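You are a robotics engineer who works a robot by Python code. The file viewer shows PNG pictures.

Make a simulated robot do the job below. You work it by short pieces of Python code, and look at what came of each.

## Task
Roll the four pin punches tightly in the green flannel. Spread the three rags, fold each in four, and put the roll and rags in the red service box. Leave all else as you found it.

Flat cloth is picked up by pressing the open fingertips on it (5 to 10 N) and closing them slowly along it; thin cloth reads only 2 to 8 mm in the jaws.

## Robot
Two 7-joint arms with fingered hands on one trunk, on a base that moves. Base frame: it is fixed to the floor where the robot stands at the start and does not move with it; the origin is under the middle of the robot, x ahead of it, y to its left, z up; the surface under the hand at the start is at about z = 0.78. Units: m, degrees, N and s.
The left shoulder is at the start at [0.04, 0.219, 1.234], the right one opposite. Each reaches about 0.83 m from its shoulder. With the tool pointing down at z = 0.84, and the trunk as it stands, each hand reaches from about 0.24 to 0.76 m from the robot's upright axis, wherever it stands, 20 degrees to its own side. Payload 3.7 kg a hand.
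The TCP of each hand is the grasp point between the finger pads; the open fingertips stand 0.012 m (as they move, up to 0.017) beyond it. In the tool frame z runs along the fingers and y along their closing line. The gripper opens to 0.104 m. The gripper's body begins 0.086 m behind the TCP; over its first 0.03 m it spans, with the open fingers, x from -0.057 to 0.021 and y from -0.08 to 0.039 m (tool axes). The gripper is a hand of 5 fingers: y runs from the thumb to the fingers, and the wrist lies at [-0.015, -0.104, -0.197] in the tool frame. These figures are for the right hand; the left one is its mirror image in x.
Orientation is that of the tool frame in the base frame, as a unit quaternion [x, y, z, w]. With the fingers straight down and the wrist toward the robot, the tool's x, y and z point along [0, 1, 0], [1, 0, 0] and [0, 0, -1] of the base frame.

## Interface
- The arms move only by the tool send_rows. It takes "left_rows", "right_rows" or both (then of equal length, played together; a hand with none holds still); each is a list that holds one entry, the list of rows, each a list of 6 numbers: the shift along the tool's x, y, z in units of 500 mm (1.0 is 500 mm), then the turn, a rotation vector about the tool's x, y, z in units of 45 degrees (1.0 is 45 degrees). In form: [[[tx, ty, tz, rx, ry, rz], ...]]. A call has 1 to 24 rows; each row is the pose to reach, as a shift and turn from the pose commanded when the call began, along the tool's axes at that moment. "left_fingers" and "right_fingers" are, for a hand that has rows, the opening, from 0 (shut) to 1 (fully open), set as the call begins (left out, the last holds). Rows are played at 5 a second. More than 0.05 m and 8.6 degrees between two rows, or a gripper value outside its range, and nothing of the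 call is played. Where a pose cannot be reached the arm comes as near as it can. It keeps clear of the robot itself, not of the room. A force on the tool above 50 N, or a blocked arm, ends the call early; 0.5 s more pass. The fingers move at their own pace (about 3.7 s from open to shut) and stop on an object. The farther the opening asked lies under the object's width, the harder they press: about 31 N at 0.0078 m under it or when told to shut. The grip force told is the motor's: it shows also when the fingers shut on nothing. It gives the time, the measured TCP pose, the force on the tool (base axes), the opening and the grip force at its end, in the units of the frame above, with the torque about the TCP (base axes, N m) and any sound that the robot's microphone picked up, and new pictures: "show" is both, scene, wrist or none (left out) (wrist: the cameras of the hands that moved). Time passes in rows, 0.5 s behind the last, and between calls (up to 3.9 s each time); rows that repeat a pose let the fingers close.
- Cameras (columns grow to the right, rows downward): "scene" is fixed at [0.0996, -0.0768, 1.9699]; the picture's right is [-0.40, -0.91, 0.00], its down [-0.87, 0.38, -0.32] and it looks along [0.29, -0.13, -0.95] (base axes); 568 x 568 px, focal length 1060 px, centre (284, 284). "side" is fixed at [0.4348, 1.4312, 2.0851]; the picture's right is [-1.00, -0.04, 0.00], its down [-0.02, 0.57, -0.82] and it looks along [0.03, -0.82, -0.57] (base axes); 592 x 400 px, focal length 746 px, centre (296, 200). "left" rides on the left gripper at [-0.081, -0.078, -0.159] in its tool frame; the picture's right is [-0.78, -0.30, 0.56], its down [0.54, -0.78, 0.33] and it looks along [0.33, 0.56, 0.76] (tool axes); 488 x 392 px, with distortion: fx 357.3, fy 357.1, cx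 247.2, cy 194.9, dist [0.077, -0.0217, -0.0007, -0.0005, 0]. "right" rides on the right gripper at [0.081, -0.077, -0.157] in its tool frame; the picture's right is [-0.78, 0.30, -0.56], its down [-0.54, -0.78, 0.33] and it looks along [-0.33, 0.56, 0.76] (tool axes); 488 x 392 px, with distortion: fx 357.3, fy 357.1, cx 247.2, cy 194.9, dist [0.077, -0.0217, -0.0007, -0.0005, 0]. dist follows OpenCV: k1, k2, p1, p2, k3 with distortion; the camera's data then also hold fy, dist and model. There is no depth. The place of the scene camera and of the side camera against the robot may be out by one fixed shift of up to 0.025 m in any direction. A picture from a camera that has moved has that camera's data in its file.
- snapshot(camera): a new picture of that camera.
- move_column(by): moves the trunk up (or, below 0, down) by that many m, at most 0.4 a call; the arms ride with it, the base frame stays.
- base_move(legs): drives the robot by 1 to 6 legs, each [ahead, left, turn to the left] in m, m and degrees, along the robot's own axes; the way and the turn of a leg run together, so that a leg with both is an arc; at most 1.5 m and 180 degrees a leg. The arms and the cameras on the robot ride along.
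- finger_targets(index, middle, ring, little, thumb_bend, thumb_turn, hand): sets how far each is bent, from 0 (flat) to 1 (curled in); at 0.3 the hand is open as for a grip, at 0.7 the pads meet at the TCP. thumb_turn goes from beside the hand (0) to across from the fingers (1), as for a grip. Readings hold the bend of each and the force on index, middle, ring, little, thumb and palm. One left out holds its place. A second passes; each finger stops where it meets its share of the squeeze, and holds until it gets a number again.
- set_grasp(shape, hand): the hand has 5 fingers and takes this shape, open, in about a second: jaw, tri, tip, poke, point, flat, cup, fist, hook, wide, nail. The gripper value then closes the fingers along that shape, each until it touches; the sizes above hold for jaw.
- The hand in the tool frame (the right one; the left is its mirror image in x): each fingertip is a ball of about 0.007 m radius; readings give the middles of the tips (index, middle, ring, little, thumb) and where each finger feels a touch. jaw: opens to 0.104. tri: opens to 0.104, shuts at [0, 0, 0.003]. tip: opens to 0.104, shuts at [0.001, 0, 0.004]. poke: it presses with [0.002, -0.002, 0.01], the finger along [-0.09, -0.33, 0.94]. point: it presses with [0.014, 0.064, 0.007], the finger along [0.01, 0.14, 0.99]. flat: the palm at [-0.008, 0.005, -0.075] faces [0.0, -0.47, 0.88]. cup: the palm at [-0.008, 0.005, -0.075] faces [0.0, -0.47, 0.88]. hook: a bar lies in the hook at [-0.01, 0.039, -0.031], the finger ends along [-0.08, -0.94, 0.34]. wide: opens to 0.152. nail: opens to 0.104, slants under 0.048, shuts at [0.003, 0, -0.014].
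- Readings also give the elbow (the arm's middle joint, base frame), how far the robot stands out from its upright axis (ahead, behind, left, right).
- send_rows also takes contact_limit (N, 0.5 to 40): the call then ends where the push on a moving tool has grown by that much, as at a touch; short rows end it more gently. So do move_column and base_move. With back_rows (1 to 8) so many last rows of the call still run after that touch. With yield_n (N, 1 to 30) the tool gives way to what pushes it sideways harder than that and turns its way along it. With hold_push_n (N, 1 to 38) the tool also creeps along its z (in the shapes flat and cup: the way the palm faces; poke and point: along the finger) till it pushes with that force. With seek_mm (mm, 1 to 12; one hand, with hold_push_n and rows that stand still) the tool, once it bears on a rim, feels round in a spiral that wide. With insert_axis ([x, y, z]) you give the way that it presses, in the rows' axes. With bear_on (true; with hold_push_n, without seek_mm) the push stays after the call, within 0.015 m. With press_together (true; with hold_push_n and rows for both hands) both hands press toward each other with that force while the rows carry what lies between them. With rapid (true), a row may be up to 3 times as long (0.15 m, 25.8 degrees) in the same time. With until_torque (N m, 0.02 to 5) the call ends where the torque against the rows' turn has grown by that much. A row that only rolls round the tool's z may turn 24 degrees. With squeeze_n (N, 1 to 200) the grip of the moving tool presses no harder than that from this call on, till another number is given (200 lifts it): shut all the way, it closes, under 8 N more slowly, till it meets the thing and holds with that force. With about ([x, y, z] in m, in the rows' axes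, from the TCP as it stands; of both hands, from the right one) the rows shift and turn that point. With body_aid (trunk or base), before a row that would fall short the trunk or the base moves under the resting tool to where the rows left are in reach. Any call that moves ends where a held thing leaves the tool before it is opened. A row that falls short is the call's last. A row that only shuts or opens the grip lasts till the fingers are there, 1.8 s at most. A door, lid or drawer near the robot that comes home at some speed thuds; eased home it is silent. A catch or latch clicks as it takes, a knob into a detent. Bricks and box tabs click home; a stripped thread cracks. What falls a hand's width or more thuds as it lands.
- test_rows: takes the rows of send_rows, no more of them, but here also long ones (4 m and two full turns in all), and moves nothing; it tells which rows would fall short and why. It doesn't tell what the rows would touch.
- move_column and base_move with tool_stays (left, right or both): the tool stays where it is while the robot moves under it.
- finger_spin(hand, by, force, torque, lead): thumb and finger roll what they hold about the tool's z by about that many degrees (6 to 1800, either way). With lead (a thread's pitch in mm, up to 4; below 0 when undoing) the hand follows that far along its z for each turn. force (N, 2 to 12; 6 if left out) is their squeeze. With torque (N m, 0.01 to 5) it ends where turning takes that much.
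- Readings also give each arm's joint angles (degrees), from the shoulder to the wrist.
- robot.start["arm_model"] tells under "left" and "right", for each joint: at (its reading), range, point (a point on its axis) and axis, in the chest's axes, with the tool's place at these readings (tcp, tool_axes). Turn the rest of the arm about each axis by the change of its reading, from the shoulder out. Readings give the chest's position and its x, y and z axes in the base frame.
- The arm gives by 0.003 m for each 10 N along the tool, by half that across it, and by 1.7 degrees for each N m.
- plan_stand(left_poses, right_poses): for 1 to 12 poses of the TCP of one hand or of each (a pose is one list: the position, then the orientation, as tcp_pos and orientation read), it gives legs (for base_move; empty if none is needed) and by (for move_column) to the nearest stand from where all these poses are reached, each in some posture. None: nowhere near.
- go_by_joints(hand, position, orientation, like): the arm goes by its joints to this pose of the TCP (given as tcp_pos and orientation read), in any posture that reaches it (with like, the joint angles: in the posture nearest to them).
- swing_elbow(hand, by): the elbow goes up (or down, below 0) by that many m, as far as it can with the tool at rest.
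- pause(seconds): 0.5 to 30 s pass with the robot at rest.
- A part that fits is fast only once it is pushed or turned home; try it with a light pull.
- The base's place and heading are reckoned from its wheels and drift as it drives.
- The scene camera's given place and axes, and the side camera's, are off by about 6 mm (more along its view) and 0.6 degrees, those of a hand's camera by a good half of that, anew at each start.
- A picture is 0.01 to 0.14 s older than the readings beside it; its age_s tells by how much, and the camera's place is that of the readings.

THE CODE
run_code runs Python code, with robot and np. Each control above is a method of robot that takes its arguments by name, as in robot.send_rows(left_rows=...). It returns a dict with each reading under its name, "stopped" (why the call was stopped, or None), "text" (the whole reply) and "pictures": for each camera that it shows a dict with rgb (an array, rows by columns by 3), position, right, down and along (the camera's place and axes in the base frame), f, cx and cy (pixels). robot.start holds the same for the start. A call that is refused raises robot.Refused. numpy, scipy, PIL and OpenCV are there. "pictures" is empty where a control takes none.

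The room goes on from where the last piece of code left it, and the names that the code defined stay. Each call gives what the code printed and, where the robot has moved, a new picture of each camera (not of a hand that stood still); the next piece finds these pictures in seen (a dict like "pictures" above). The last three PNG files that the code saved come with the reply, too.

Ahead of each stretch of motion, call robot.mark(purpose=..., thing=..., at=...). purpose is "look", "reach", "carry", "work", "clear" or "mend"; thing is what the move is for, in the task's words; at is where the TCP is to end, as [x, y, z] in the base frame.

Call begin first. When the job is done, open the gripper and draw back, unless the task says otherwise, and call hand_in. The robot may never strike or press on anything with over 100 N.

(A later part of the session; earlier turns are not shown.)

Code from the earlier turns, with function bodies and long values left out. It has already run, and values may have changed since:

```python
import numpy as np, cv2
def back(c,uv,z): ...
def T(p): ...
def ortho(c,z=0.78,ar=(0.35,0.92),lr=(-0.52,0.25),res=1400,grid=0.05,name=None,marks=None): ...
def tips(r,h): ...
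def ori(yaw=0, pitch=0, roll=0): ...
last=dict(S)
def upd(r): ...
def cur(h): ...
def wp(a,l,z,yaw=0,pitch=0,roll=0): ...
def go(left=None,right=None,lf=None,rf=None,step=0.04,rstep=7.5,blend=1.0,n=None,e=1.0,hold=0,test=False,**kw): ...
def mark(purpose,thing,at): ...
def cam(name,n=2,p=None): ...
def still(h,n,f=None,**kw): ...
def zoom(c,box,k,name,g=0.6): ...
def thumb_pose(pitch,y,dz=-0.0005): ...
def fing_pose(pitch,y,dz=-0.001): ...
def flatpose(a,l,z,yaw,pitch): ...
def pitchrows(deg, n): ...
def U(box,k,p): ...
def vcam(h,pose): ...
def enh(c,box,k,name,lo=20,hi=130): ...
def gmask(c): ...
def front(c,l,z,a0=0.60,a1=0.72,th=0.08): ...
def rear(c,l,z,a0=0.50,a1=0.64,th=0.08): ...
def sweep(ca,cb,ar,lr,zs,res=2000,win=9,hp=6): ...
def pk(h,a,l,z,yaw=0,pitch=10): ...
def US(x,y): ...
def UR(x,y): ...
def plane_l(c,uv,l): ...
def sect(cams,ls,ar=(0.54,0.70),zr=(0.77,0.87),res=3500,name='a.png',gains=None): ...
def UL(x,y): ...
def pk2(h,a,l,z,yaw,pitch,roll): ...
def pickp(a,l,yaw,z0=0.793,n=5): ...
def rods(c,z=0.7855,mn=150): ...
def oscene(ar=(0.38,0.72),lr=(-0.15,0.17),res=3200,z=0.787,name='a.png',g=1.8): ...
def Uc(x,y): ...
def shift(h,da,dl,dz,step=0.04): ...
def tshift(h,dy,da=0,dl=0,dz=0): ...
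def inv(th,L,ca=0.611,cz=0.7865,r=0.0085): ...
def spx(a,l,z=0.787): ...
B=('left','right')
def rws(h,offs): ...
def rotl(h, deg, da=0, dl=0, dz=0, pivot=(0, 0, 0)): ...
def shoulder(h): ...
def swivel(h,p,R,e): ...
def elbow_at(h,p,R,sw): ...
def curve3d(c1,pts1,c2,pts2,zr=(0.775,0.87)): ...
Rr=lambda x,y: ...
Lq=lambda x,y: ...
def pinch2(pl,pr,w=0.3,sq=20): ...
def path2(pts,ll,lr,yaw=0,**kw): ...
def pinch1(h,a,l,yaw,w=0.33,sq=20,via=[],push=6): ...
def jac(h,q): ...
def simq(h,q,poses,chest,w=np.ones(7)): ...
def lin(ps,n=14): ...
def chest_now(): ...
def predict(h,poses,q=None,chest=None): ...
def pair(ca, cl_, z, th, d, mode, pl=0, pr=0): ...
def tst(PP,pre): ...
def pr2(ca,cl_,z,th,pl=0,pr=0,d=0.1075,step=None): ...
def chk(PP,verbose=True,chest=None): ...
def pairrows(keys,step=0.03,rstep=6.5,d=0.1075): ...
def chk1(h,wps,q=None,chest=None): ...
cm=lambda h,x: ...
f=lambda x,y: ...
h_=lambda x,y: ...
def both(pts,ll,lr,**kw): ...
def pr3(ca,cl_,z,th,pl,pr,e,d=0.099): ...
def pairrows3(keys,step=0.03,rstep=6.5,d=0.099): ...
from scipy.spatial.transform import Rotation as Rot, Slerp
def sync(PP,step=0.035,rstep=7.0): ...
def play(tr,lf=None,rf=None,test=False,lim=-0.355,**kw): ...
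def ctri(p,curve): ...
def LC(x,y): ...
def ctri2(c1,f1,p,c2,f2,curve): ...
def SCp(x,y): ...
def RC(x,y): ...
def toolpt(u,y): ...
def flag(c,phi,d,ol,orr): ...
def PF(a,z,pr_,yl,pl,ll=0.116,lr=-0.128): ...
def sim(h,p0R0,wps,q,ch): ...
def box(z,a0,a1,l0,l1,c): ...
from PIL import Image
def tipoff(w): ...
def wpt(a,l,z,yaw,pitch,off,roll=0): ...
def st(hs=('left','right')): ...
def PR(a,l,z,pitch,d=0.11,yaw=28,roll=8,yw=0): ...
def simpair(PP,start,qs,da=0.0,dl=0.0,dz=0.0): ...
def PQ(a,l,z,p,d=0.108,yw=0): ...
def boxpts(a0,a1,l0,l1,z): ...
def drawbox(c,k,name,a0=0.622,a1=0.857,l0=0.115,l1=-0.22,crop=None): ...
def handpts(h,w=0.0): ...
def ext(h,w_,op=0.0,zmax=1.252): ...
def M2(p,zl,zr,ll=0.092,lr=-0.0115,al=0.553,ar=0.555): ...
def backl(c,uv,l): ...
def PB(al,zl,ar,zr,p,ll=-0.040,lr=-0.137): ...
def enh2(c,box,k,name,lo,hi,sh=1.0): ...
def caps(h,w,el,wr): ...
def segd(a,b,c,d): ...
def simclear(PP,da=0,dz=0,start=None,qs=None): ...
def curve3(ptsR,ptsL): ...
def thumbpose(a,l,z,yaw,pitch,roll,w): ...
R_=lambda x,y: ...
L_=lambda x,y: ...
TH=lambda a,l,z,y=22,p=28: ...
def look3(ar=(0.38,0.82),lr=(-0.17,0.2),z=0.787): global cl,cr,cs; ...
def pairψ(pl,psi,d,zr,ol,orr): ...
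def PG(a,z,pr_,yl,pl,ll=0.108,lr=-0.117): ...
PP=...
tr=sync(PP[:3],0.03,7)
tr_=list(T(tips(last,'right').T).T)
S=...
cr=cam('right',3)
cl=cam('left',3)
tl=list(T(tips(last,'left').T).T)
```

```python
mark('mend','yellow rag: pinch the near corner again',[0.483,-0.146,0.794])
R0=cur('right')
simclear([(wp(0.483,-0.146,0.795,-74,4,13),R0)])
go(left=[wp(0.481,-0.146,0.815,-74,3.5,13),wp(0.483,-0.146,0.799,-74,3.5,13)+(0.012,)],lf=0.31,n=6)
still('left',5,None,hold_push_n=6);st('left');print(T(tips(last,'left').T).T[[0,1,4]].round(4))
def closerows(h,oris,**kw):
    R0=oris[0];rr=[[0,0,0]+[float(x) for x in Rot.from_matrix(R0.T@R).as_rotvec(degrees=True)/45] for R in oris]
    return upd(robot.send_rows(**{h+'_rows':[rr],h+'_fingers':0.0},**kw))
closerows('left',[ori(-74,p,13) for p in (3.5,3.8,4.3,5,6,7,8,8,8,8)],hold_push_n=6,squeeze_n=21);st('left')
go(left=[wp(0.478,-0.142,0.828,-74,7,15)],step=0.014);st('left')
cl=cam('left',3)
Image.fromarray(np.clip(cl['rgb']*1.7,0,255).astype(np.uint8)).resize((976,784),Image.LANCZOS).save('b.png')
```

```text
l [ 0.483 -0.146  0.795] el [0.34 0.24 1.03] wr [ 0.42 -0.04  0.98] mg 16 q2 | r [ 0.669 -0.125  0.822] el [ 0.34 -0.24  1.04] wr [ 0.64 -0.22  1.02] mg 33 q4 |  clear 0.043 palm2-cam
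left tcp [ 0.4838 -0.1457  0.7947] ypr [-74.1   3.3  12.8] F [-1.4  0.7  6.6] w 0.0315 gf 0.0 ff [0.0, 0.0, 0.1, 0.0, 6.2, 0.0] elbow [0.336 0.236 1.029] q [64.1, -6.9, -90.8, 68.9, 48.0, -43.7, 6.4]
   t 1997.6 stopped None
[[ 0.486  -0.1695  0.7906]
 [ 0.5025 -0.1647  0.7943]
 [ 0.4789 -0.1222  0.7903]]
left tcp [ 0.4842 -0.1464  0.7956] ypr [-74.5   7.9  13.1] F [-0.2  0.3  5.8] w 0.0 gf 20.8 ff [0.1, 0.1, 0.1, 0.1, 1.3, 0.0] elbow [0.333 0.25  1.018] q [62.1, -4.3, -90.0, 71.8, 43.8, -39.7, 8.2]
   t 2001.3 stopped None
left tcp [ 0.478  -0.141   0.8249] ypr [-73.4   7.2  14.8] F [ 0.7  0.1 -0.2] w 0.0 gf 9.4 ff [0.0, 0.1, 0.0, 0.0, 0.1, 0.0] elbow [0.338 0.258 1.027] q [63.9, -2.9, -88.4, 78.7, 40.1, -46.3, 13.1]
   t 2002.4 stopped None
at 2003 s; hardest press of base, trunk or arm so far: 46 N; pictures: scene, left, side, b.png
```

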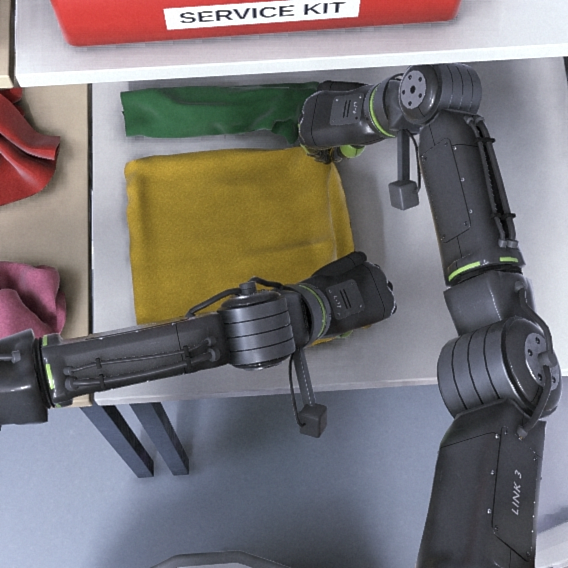

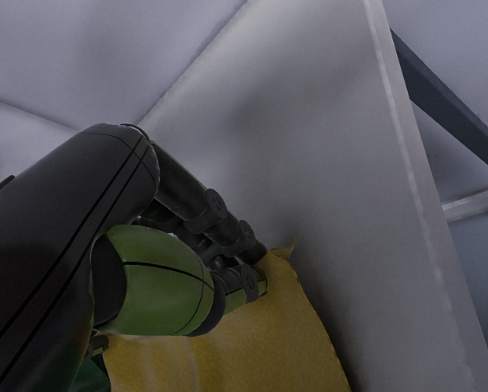

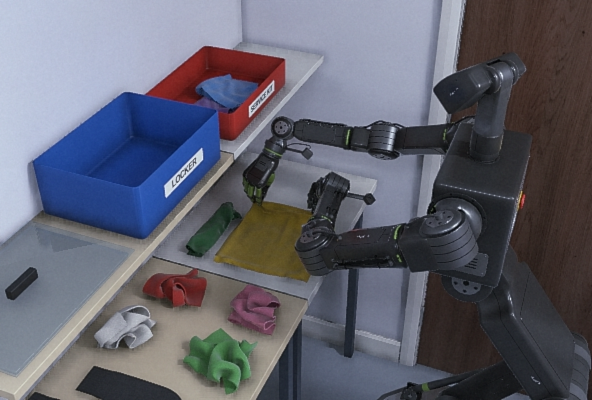

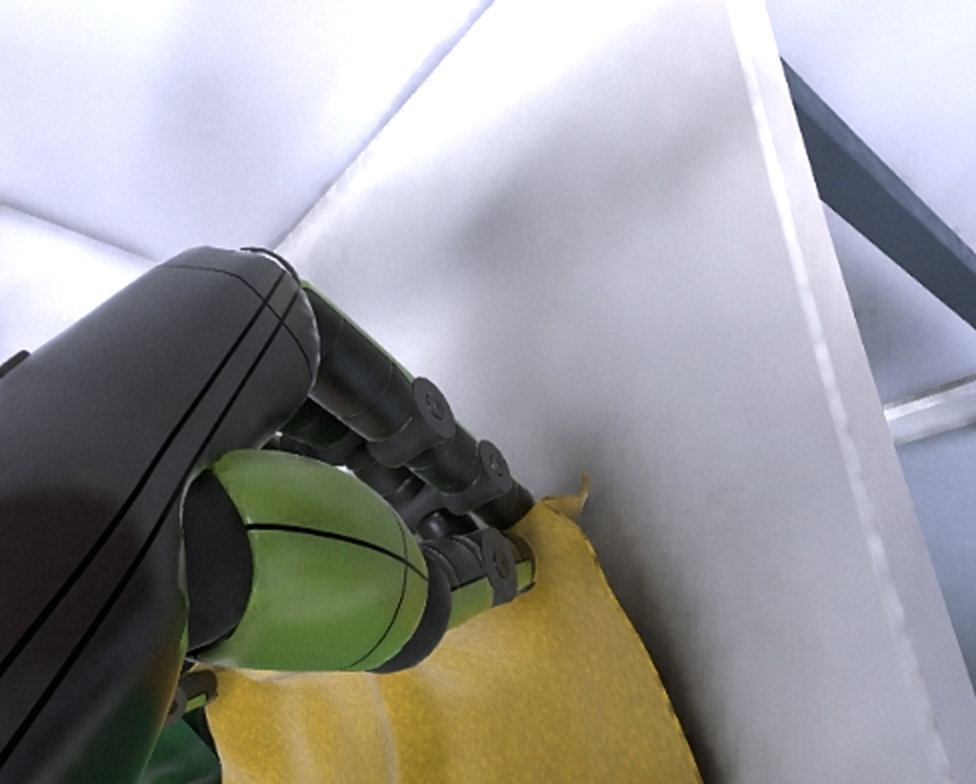

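```python
mark('work','yellow rag: first fold, right edge onto left edge',[0.668,0.11,0.803])
S=[(wp(0.470,-0.105,0.862,-75,7,16),wp(0.670,-0.092,0.858,78,-2,-14)),(wp(0.462,-0.03,0.888,-77,8,18),wp(0.670,-0.018,0.884,80,-5,-21)),(wp(0.457,0.035,0.872,-79,9,18),wp(0.669,0.046,0.868,80,-7,-20))]
simclear(S)
tr=sync(S,0.02,5);play(tr,test='q');play(tr,0.0,0.0,squeeze_n=22);st()
look3((0.38,0.76),(-0.16,0.2),0.782)
```

```text
l [ 0.47  -0.105  0.862] el [0.35 0.3  1.04] wr [0.4  0.01 1.04] mg 19 q2 | r [ 0.67  -0.092  0.858] el [ 0.33 -0.25  1.03] wr [ 0.62 -0.18  1.06] mg 33 q4 |  clear 0.025 palm2-cam
l [ 0.462 -0.03   0.888] el [0.34 0.38 1.06] wr [0.39 0.09 1.06] mg 27 q2 | r [ 0.67  -0.018  0.884] el [ 0.34 -0.23  1.03] wr [ 0.6  -0.09  1.08] mg 40 q2 |  clear 0.015 fing-cam
l [0.457 0.035 0.872] el [0.31 0.44 1.06] wr [0.39 0.16 1.05] mg 32 q4 | r [0.669 0.046 0.868] el [ 0.35 -0.18  1.04] wr [ 0.6  -0.02  1.07] mg 31 q2 |  clear 0.023 fing-cam
left n 11 elbow l min 0.264 max 0.441 zmin 1.030 zmax 1.059 amax 0.349 wrist l min -0.022 q end [ 68.  31. -87. 112.  48. -43.   5.] margin [101.  21.  59.  32. 116.  64. 159.]
right n 11 elbow l min -0.250 max -0.176 zmin 1.030 zmax 1.037 amax 0.354 wrist l min -0.212 q end [ 64.   9. -52.  54.  60. -66. -55.] margin [106.  32.  95.  38.  88.  43.  96.]
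left tcp [0.461  0.0379 0.8742] ypr [-79.1   8.7  18.5] F [9.5 0.3 0. ] w 0.0 gf 21.7 ff [0.0, 0.1, 0.0, 0.1, 0.0, 0.0] elbow [0.311 0.441 1.06 ] q [67.6, 31.4, -86.7, 112.0, 47.5, -44.1, 4.4]
right tcp [0.6644 0.0487 0.8675] ypr [ 80.5  -7.2 -19.7] F [-9.8  0.8 -0.3] w 0.0 gf 21.7 ff [0.0, 0.0, 0.0, 0.0, 0.0, 0.0] elbow [ 0.35  -0.178  1.034] q [63.0, 8.8, -50.7, 56.2, 58.7, -66.7, -54.5]
   t 2005.1 stopped None
at 2005 s; hardest press of base, trunk or arm so far: 46 N; pictures: scene, right, left, side, a.png, b.png, c.png
```

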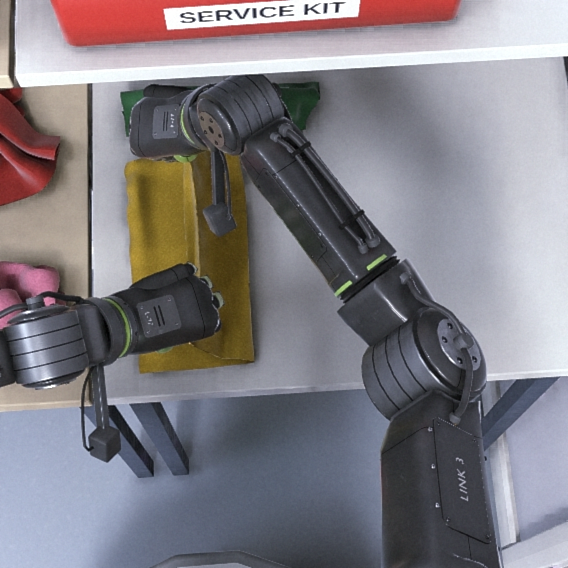

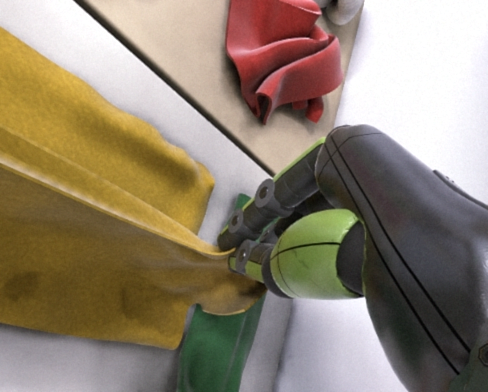

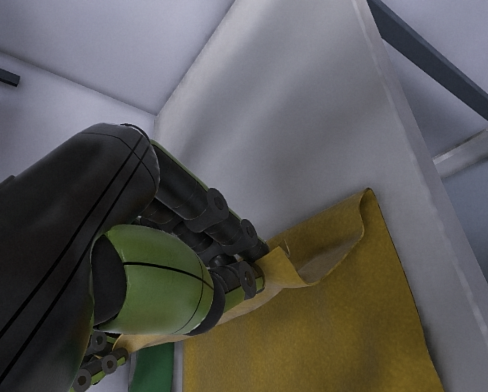

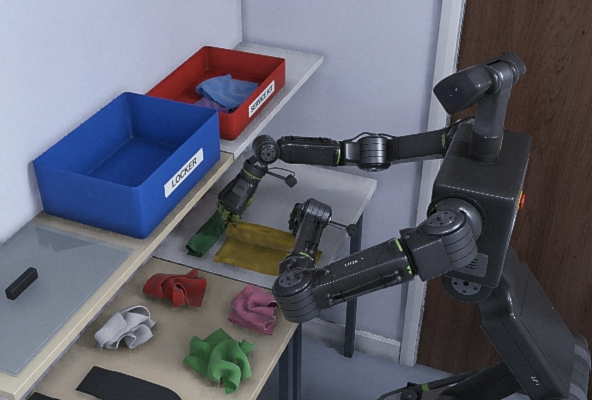

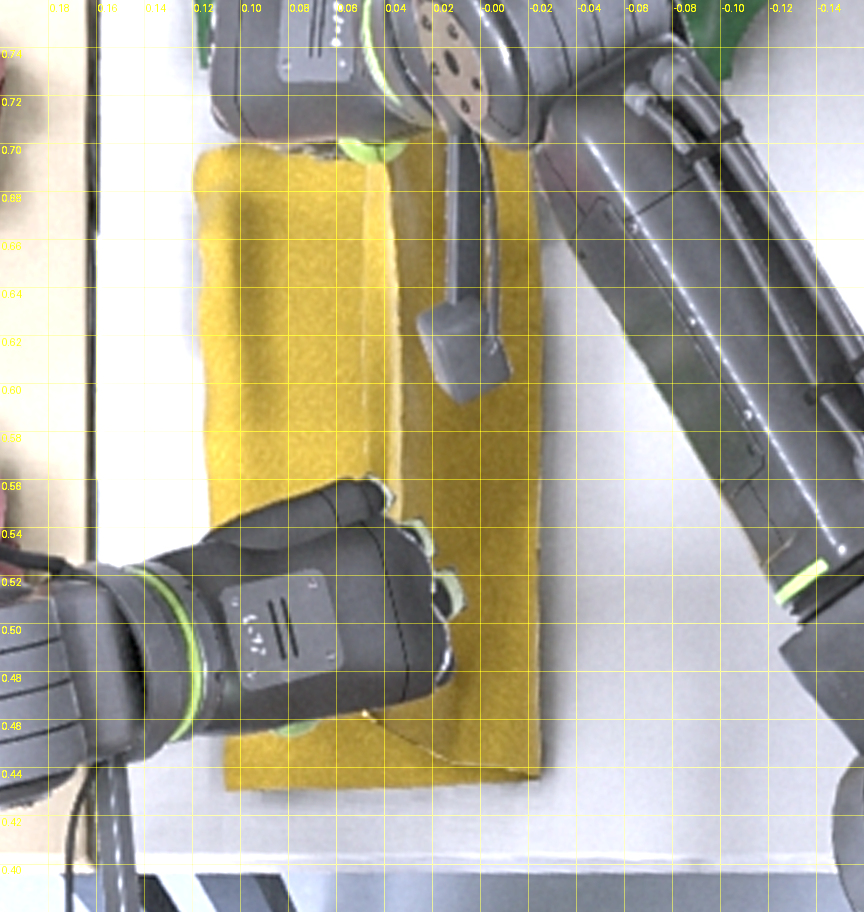

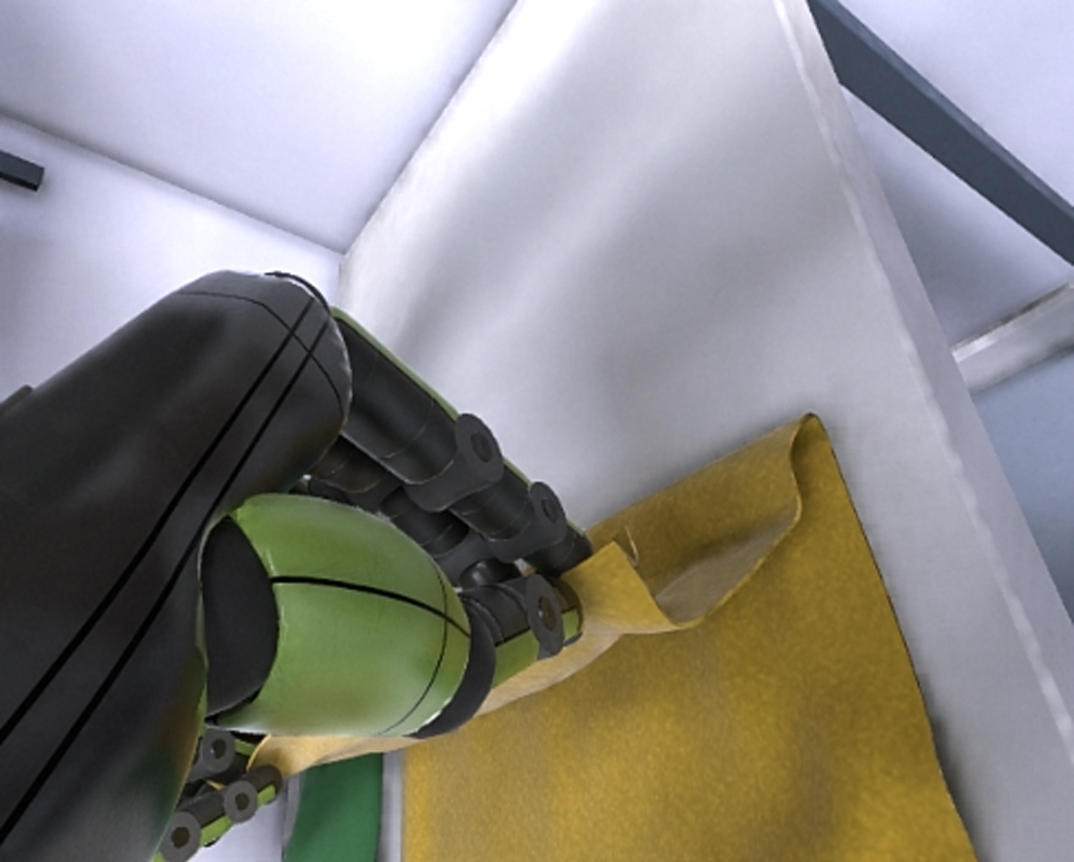

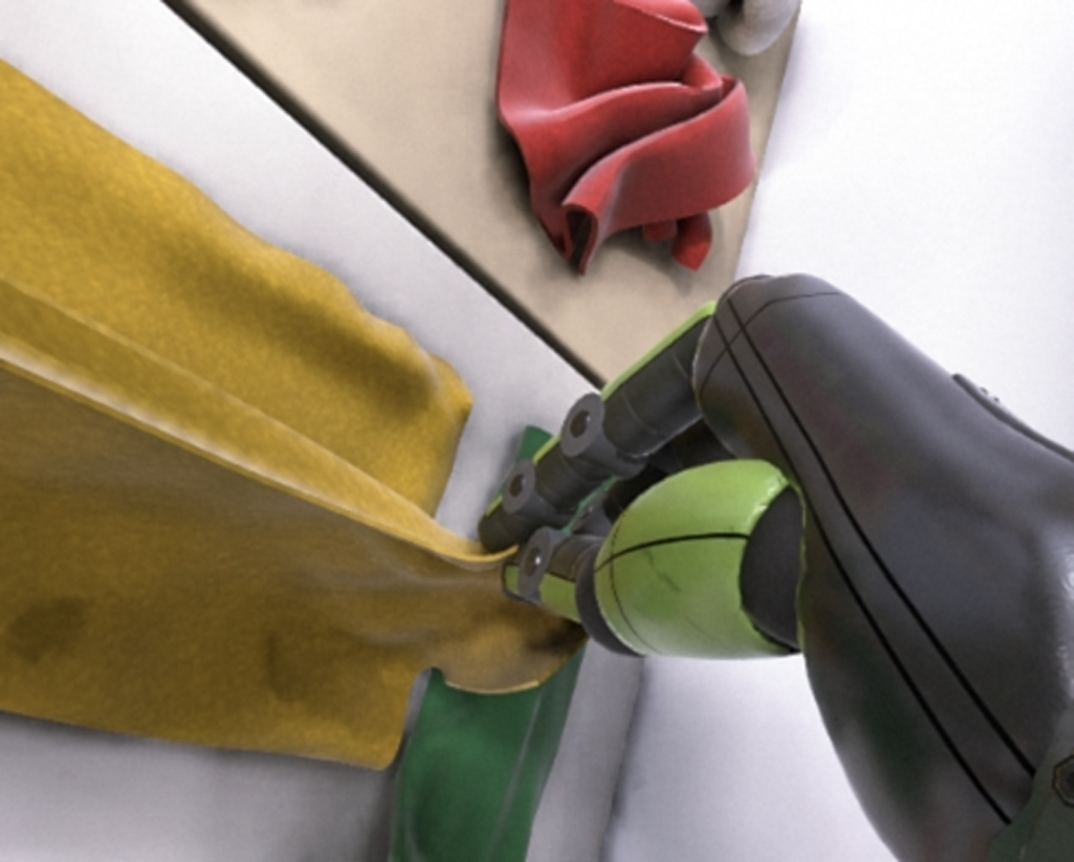

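```python
cr=cam('right',6);cl=cam('left',6);cd=cam('side',6)
enh2(cr,(150,200,310,360),6,'a.png',10,190,0.6)
enh2(cl,(60,300,200,392),7,'b.png',5,130,0.6)
enh2(cd,(195,170,335,290),7,'c.png',10,170,0.6)
```

```text
at 2005 s; hardest press of base, trunk or arm so far: 46 N; pictures: a.png, b.png, c.png
```

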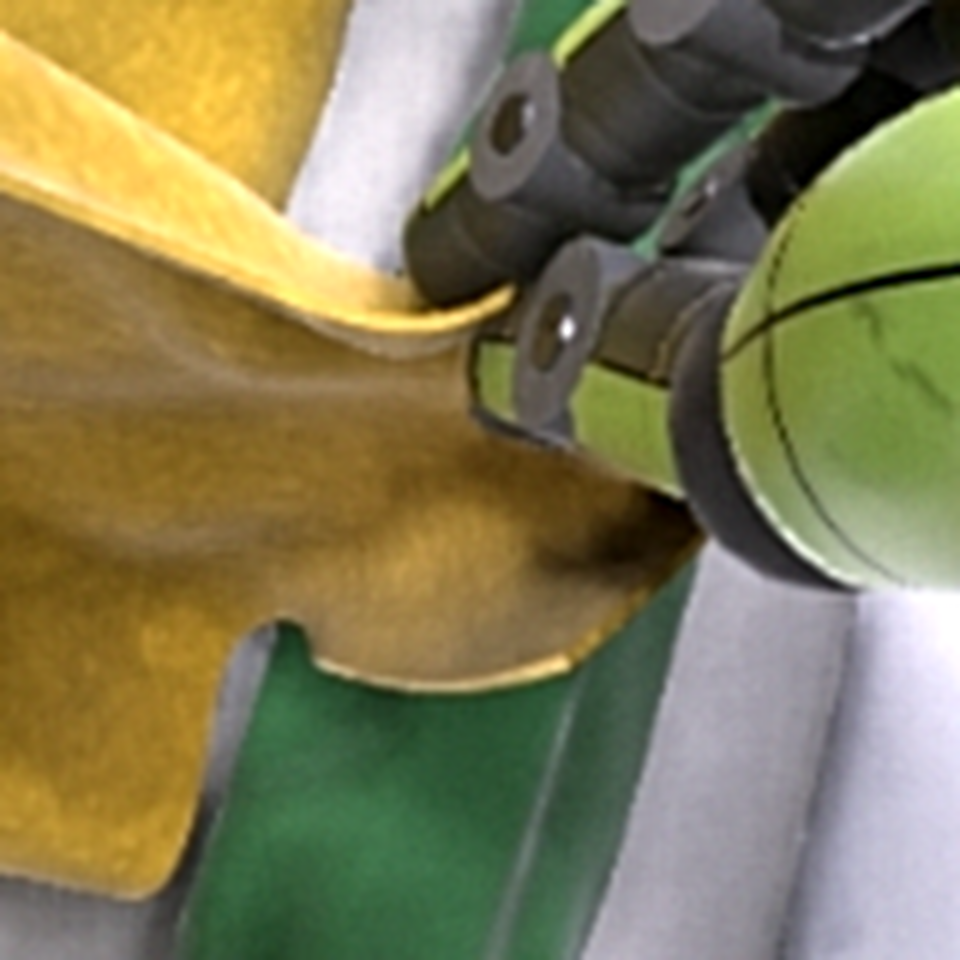

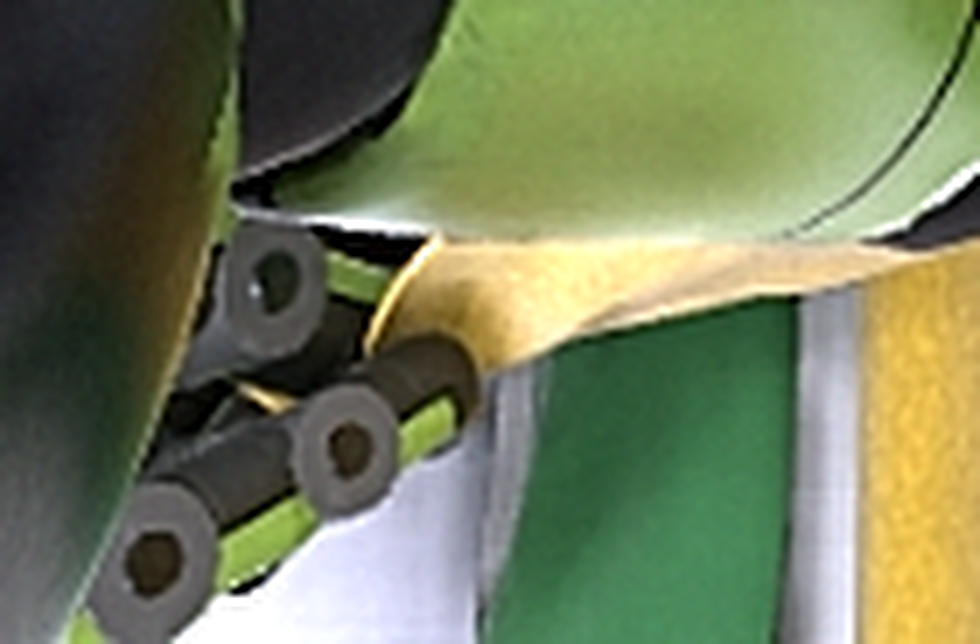

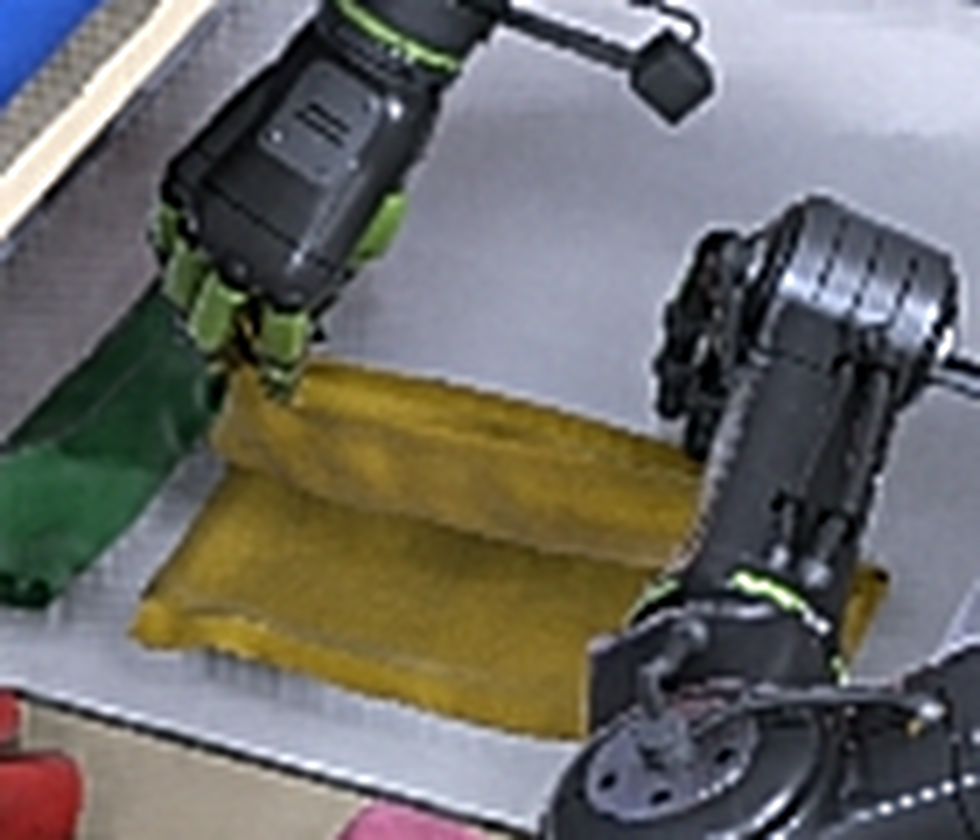

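```python
S=[(wp(0.464,0.058,0.848,-82,10,18),wp(0.662,0.078,0.844,86,-9,-20)),(wp(0.463,0.077,0.822,-84,13,16),wp(0.660,0.101,0.816,92,-11,-20)),(wp(0.454,0.084,0.806,-85,14,14),wp(0.651,0.108,0.801,94,-12,-20))]
simclear(S)
tr=sync(S,0.012,4);play(tr,test='q');play(tr);st()
cs=cam('scene',3);cr=cam('right',4);cl=cam('left',4);cd=cam('side',6)
Image.fromarray(np.hstack([np.clip(cl['rgb']*1.7,0,255).astype(np.uint8),cr['rgb']])).resize((1952,784),Image.LANCZOS).save('b.png')
enh2(cd,(195,170,335,290),7,'c.png',10,170,0.6)
oscene((0.38,0.76),(-0.10,0.2),2400,0.784,'a.png',1.6)
```

```text
l [0.464 0.058 0.848] el [0.3  0.46 1.06] wr [0.4  0.19 1.02] mg 32 q4 | r [0.662 0.078 0.844] el [ 0.35 -0.14  1.04] wr [0.6  0.01 1.05] mg 26 q2 |  clear 0.020 fing-cam
l [0.463 0.077 0.822] el [0.29 0.48 1.06] wr [0.41 0.22 0.99] mg 35 q4 | r [0.66  0.101 0.816] el [ 0.35 -0.11  1.04] wr [0.61 0.03 1.02] mg 20 q2 |  clear 0.022 fing-cam
l [0.454 0.084 0.806] el [0.29 0.48 1.06] wr [0.41 0.23 0.97] mg 38 q4 | r [0.651 0.108 0.801] el [ 0.35 -0.11  1.03] wr [0.6  0.04 1.01] mg 19 q2 |  clear 0.024 fing-cam
left n 9 elbow l min 0.445 max 0.481 zmin 1.057 zmax 1.062 amax 0.311 wrist l min 0.163 q end [ 67.  39. -98. 104.  72. -21. -25.] margin [103.  55.  49.  33.  92.  72. 147.]
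right n 9 elbow l min -0.170 max -0.106 zmin 1.035 zmax 1.040 amax 0.354 wrist l min -0.017 q end [ 63.  -4. -54.  36.  61. -61. -74.] margin [106.  19.  93.  34. 102.  49.  98.]
left tcp [0.4543 0.0835 0.8056] ypr [-85.2  14.4  14.2] F [8.1 0.9 0.6] w 0.0 gf 22.1 ff [0.0, 0.0, 0.0, 0.1, 0.0, 0.0] elbow [0.286 0.48  1.065] q [67.5, 39.6, -98.7, 104.4, 71.6, -19.7, -23.7]
right tcp [0.6527 0.1083 0.8007] ypr [ 93.7 -11.8 -20. ] F [-8.6  0.  -0.3] w 0.0 gf 22.3 ff [0.0, 0.0, 0.0, 0.0, 0.2, 0.0] elbow [ 0.354 -0.114  1.042] q [65.2, -2.2, -61.5, 36.9, 67.8, -58.8, -71.9]
   t 2007.5 stopped None
at 2008 s; hardest press of base, trunk or arm so far: 46 N; pictures: scene, right, left, side, b.png, c.png, a.png
```

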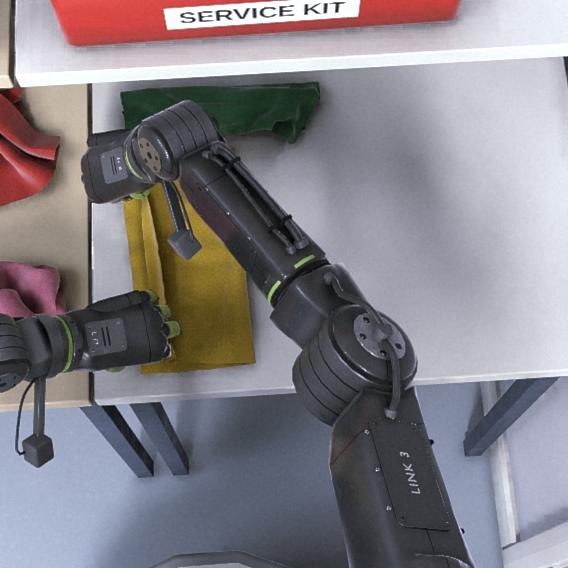

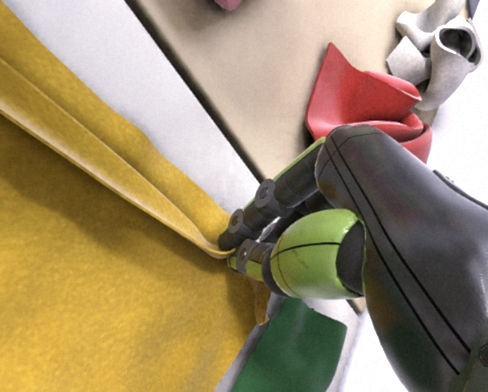

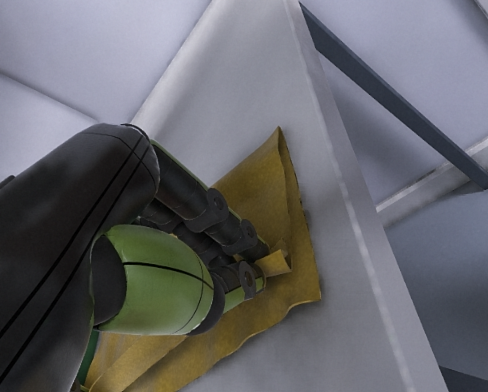

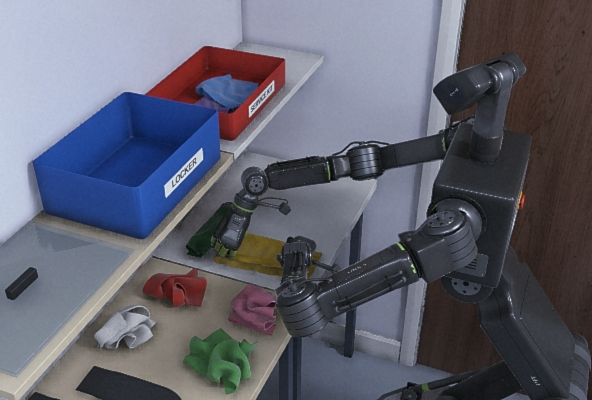

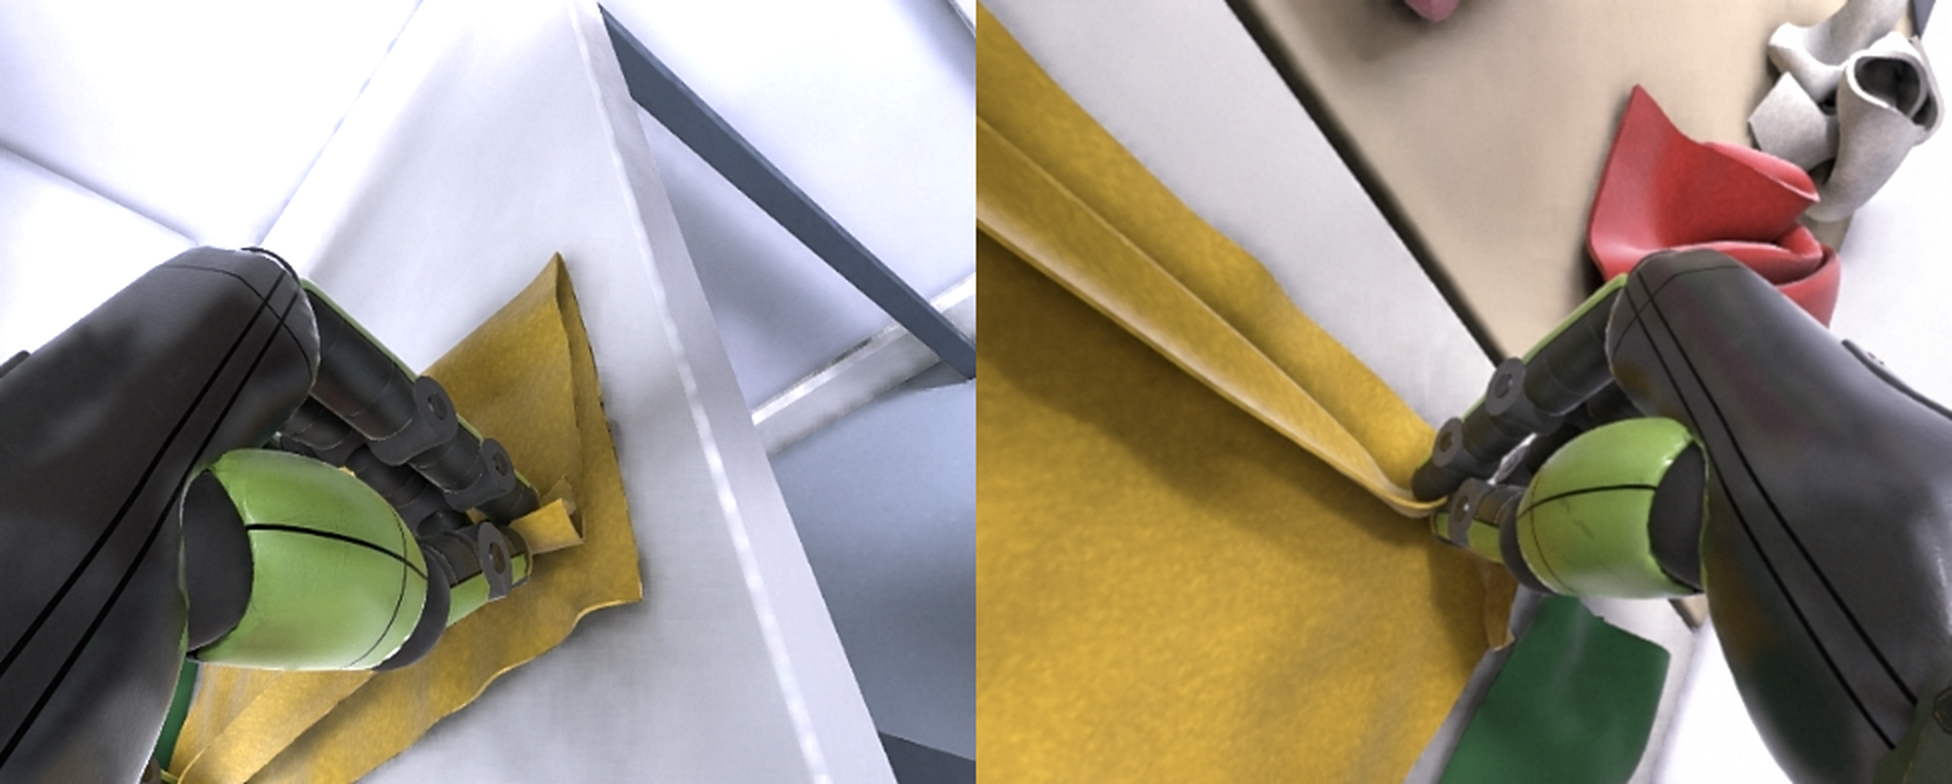

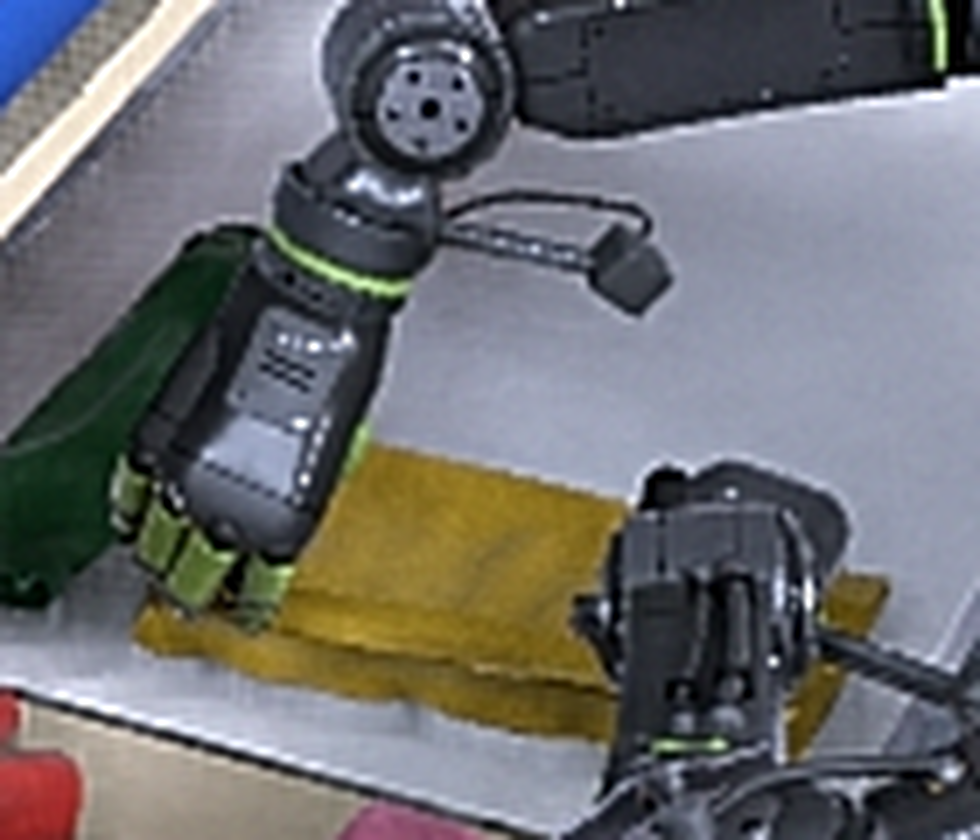

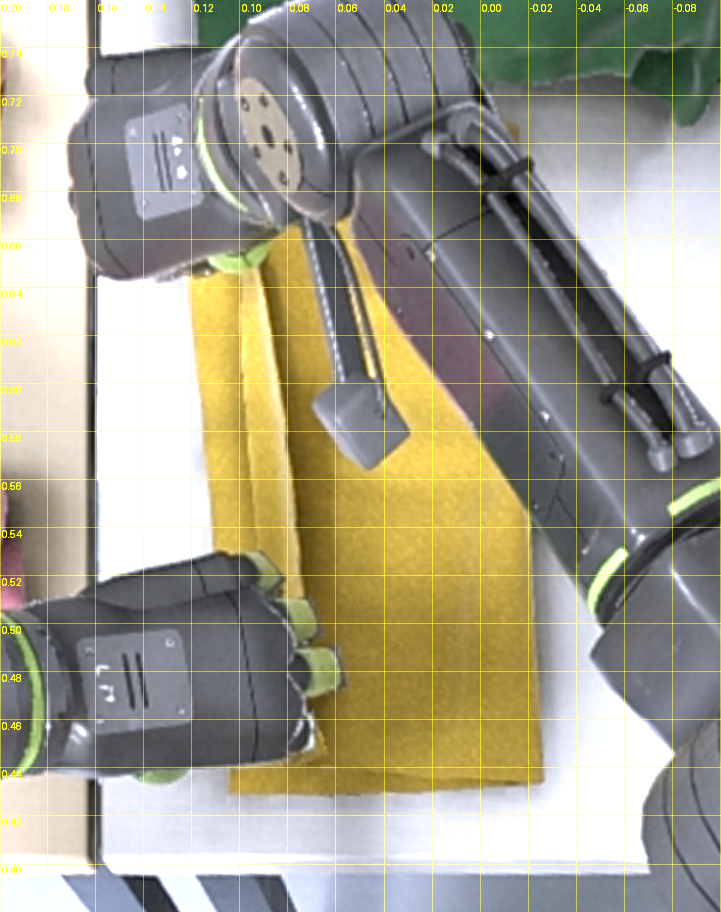

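```python
mark('clear','yellow rag',[0.65,0.11,0.85])
S=[(wp(0.456,0.084,0.808,-85,14,14),wp(0.650,0.108,0.802,94,-12,-20))]
tr=sync(S,0.004,4);tr={h:t+[t[-1]]*max(0,6-len(t)) for h,t in tr.items()}
play(tr,0.36,0.32);st()
cs=cam('scene',3);cr=cam('right',4);cl=cam('left',4);cd=cam('side',6)
Image.fromarray(np.hstack([np.clip(cl['rgb']*1.7,0,255).astype(np.uint8),cr['rgb']])).resize((1952,784),Image.LANCZOS).save('b.png')
enh2(cd,(195,170,335,290),7,'c.png',10,170,0.6)
```

```text
left tcp [0.4515 0.081  0.8061] ypr [-84.8  13.8  13.2] F [-0.3  0.3  0.2] w 0.038 gf 0.1 ff [0.0, 0.0, 0.0, 0.1, 0.0, 0.1] elbow [0.288 0.478 1.065] q [67.9, 39.1, -98.7, 104.5, 72.0, -20.9, -22.8]
right tcp [0.6531 0.1045 0.8019] ypr [ 94.1 -12.4 -20.5] F [-0.6  1.  -0.5] w 0.0328 gf 0.1 ff [0.1, 0.1, 0.1, 0.1, 0.0, 0.0] elbow [ 0.356 -0.121  1.046] q [66.3, -0.8, -65.6, 38.3, 70.9, -57.8, -71.2]
   t 2009.6 stopped None
at 2010 s; hardest press of base, trunk or arm so far: 46 N; pictures: scene, right, left, side, b.png, c.png
```

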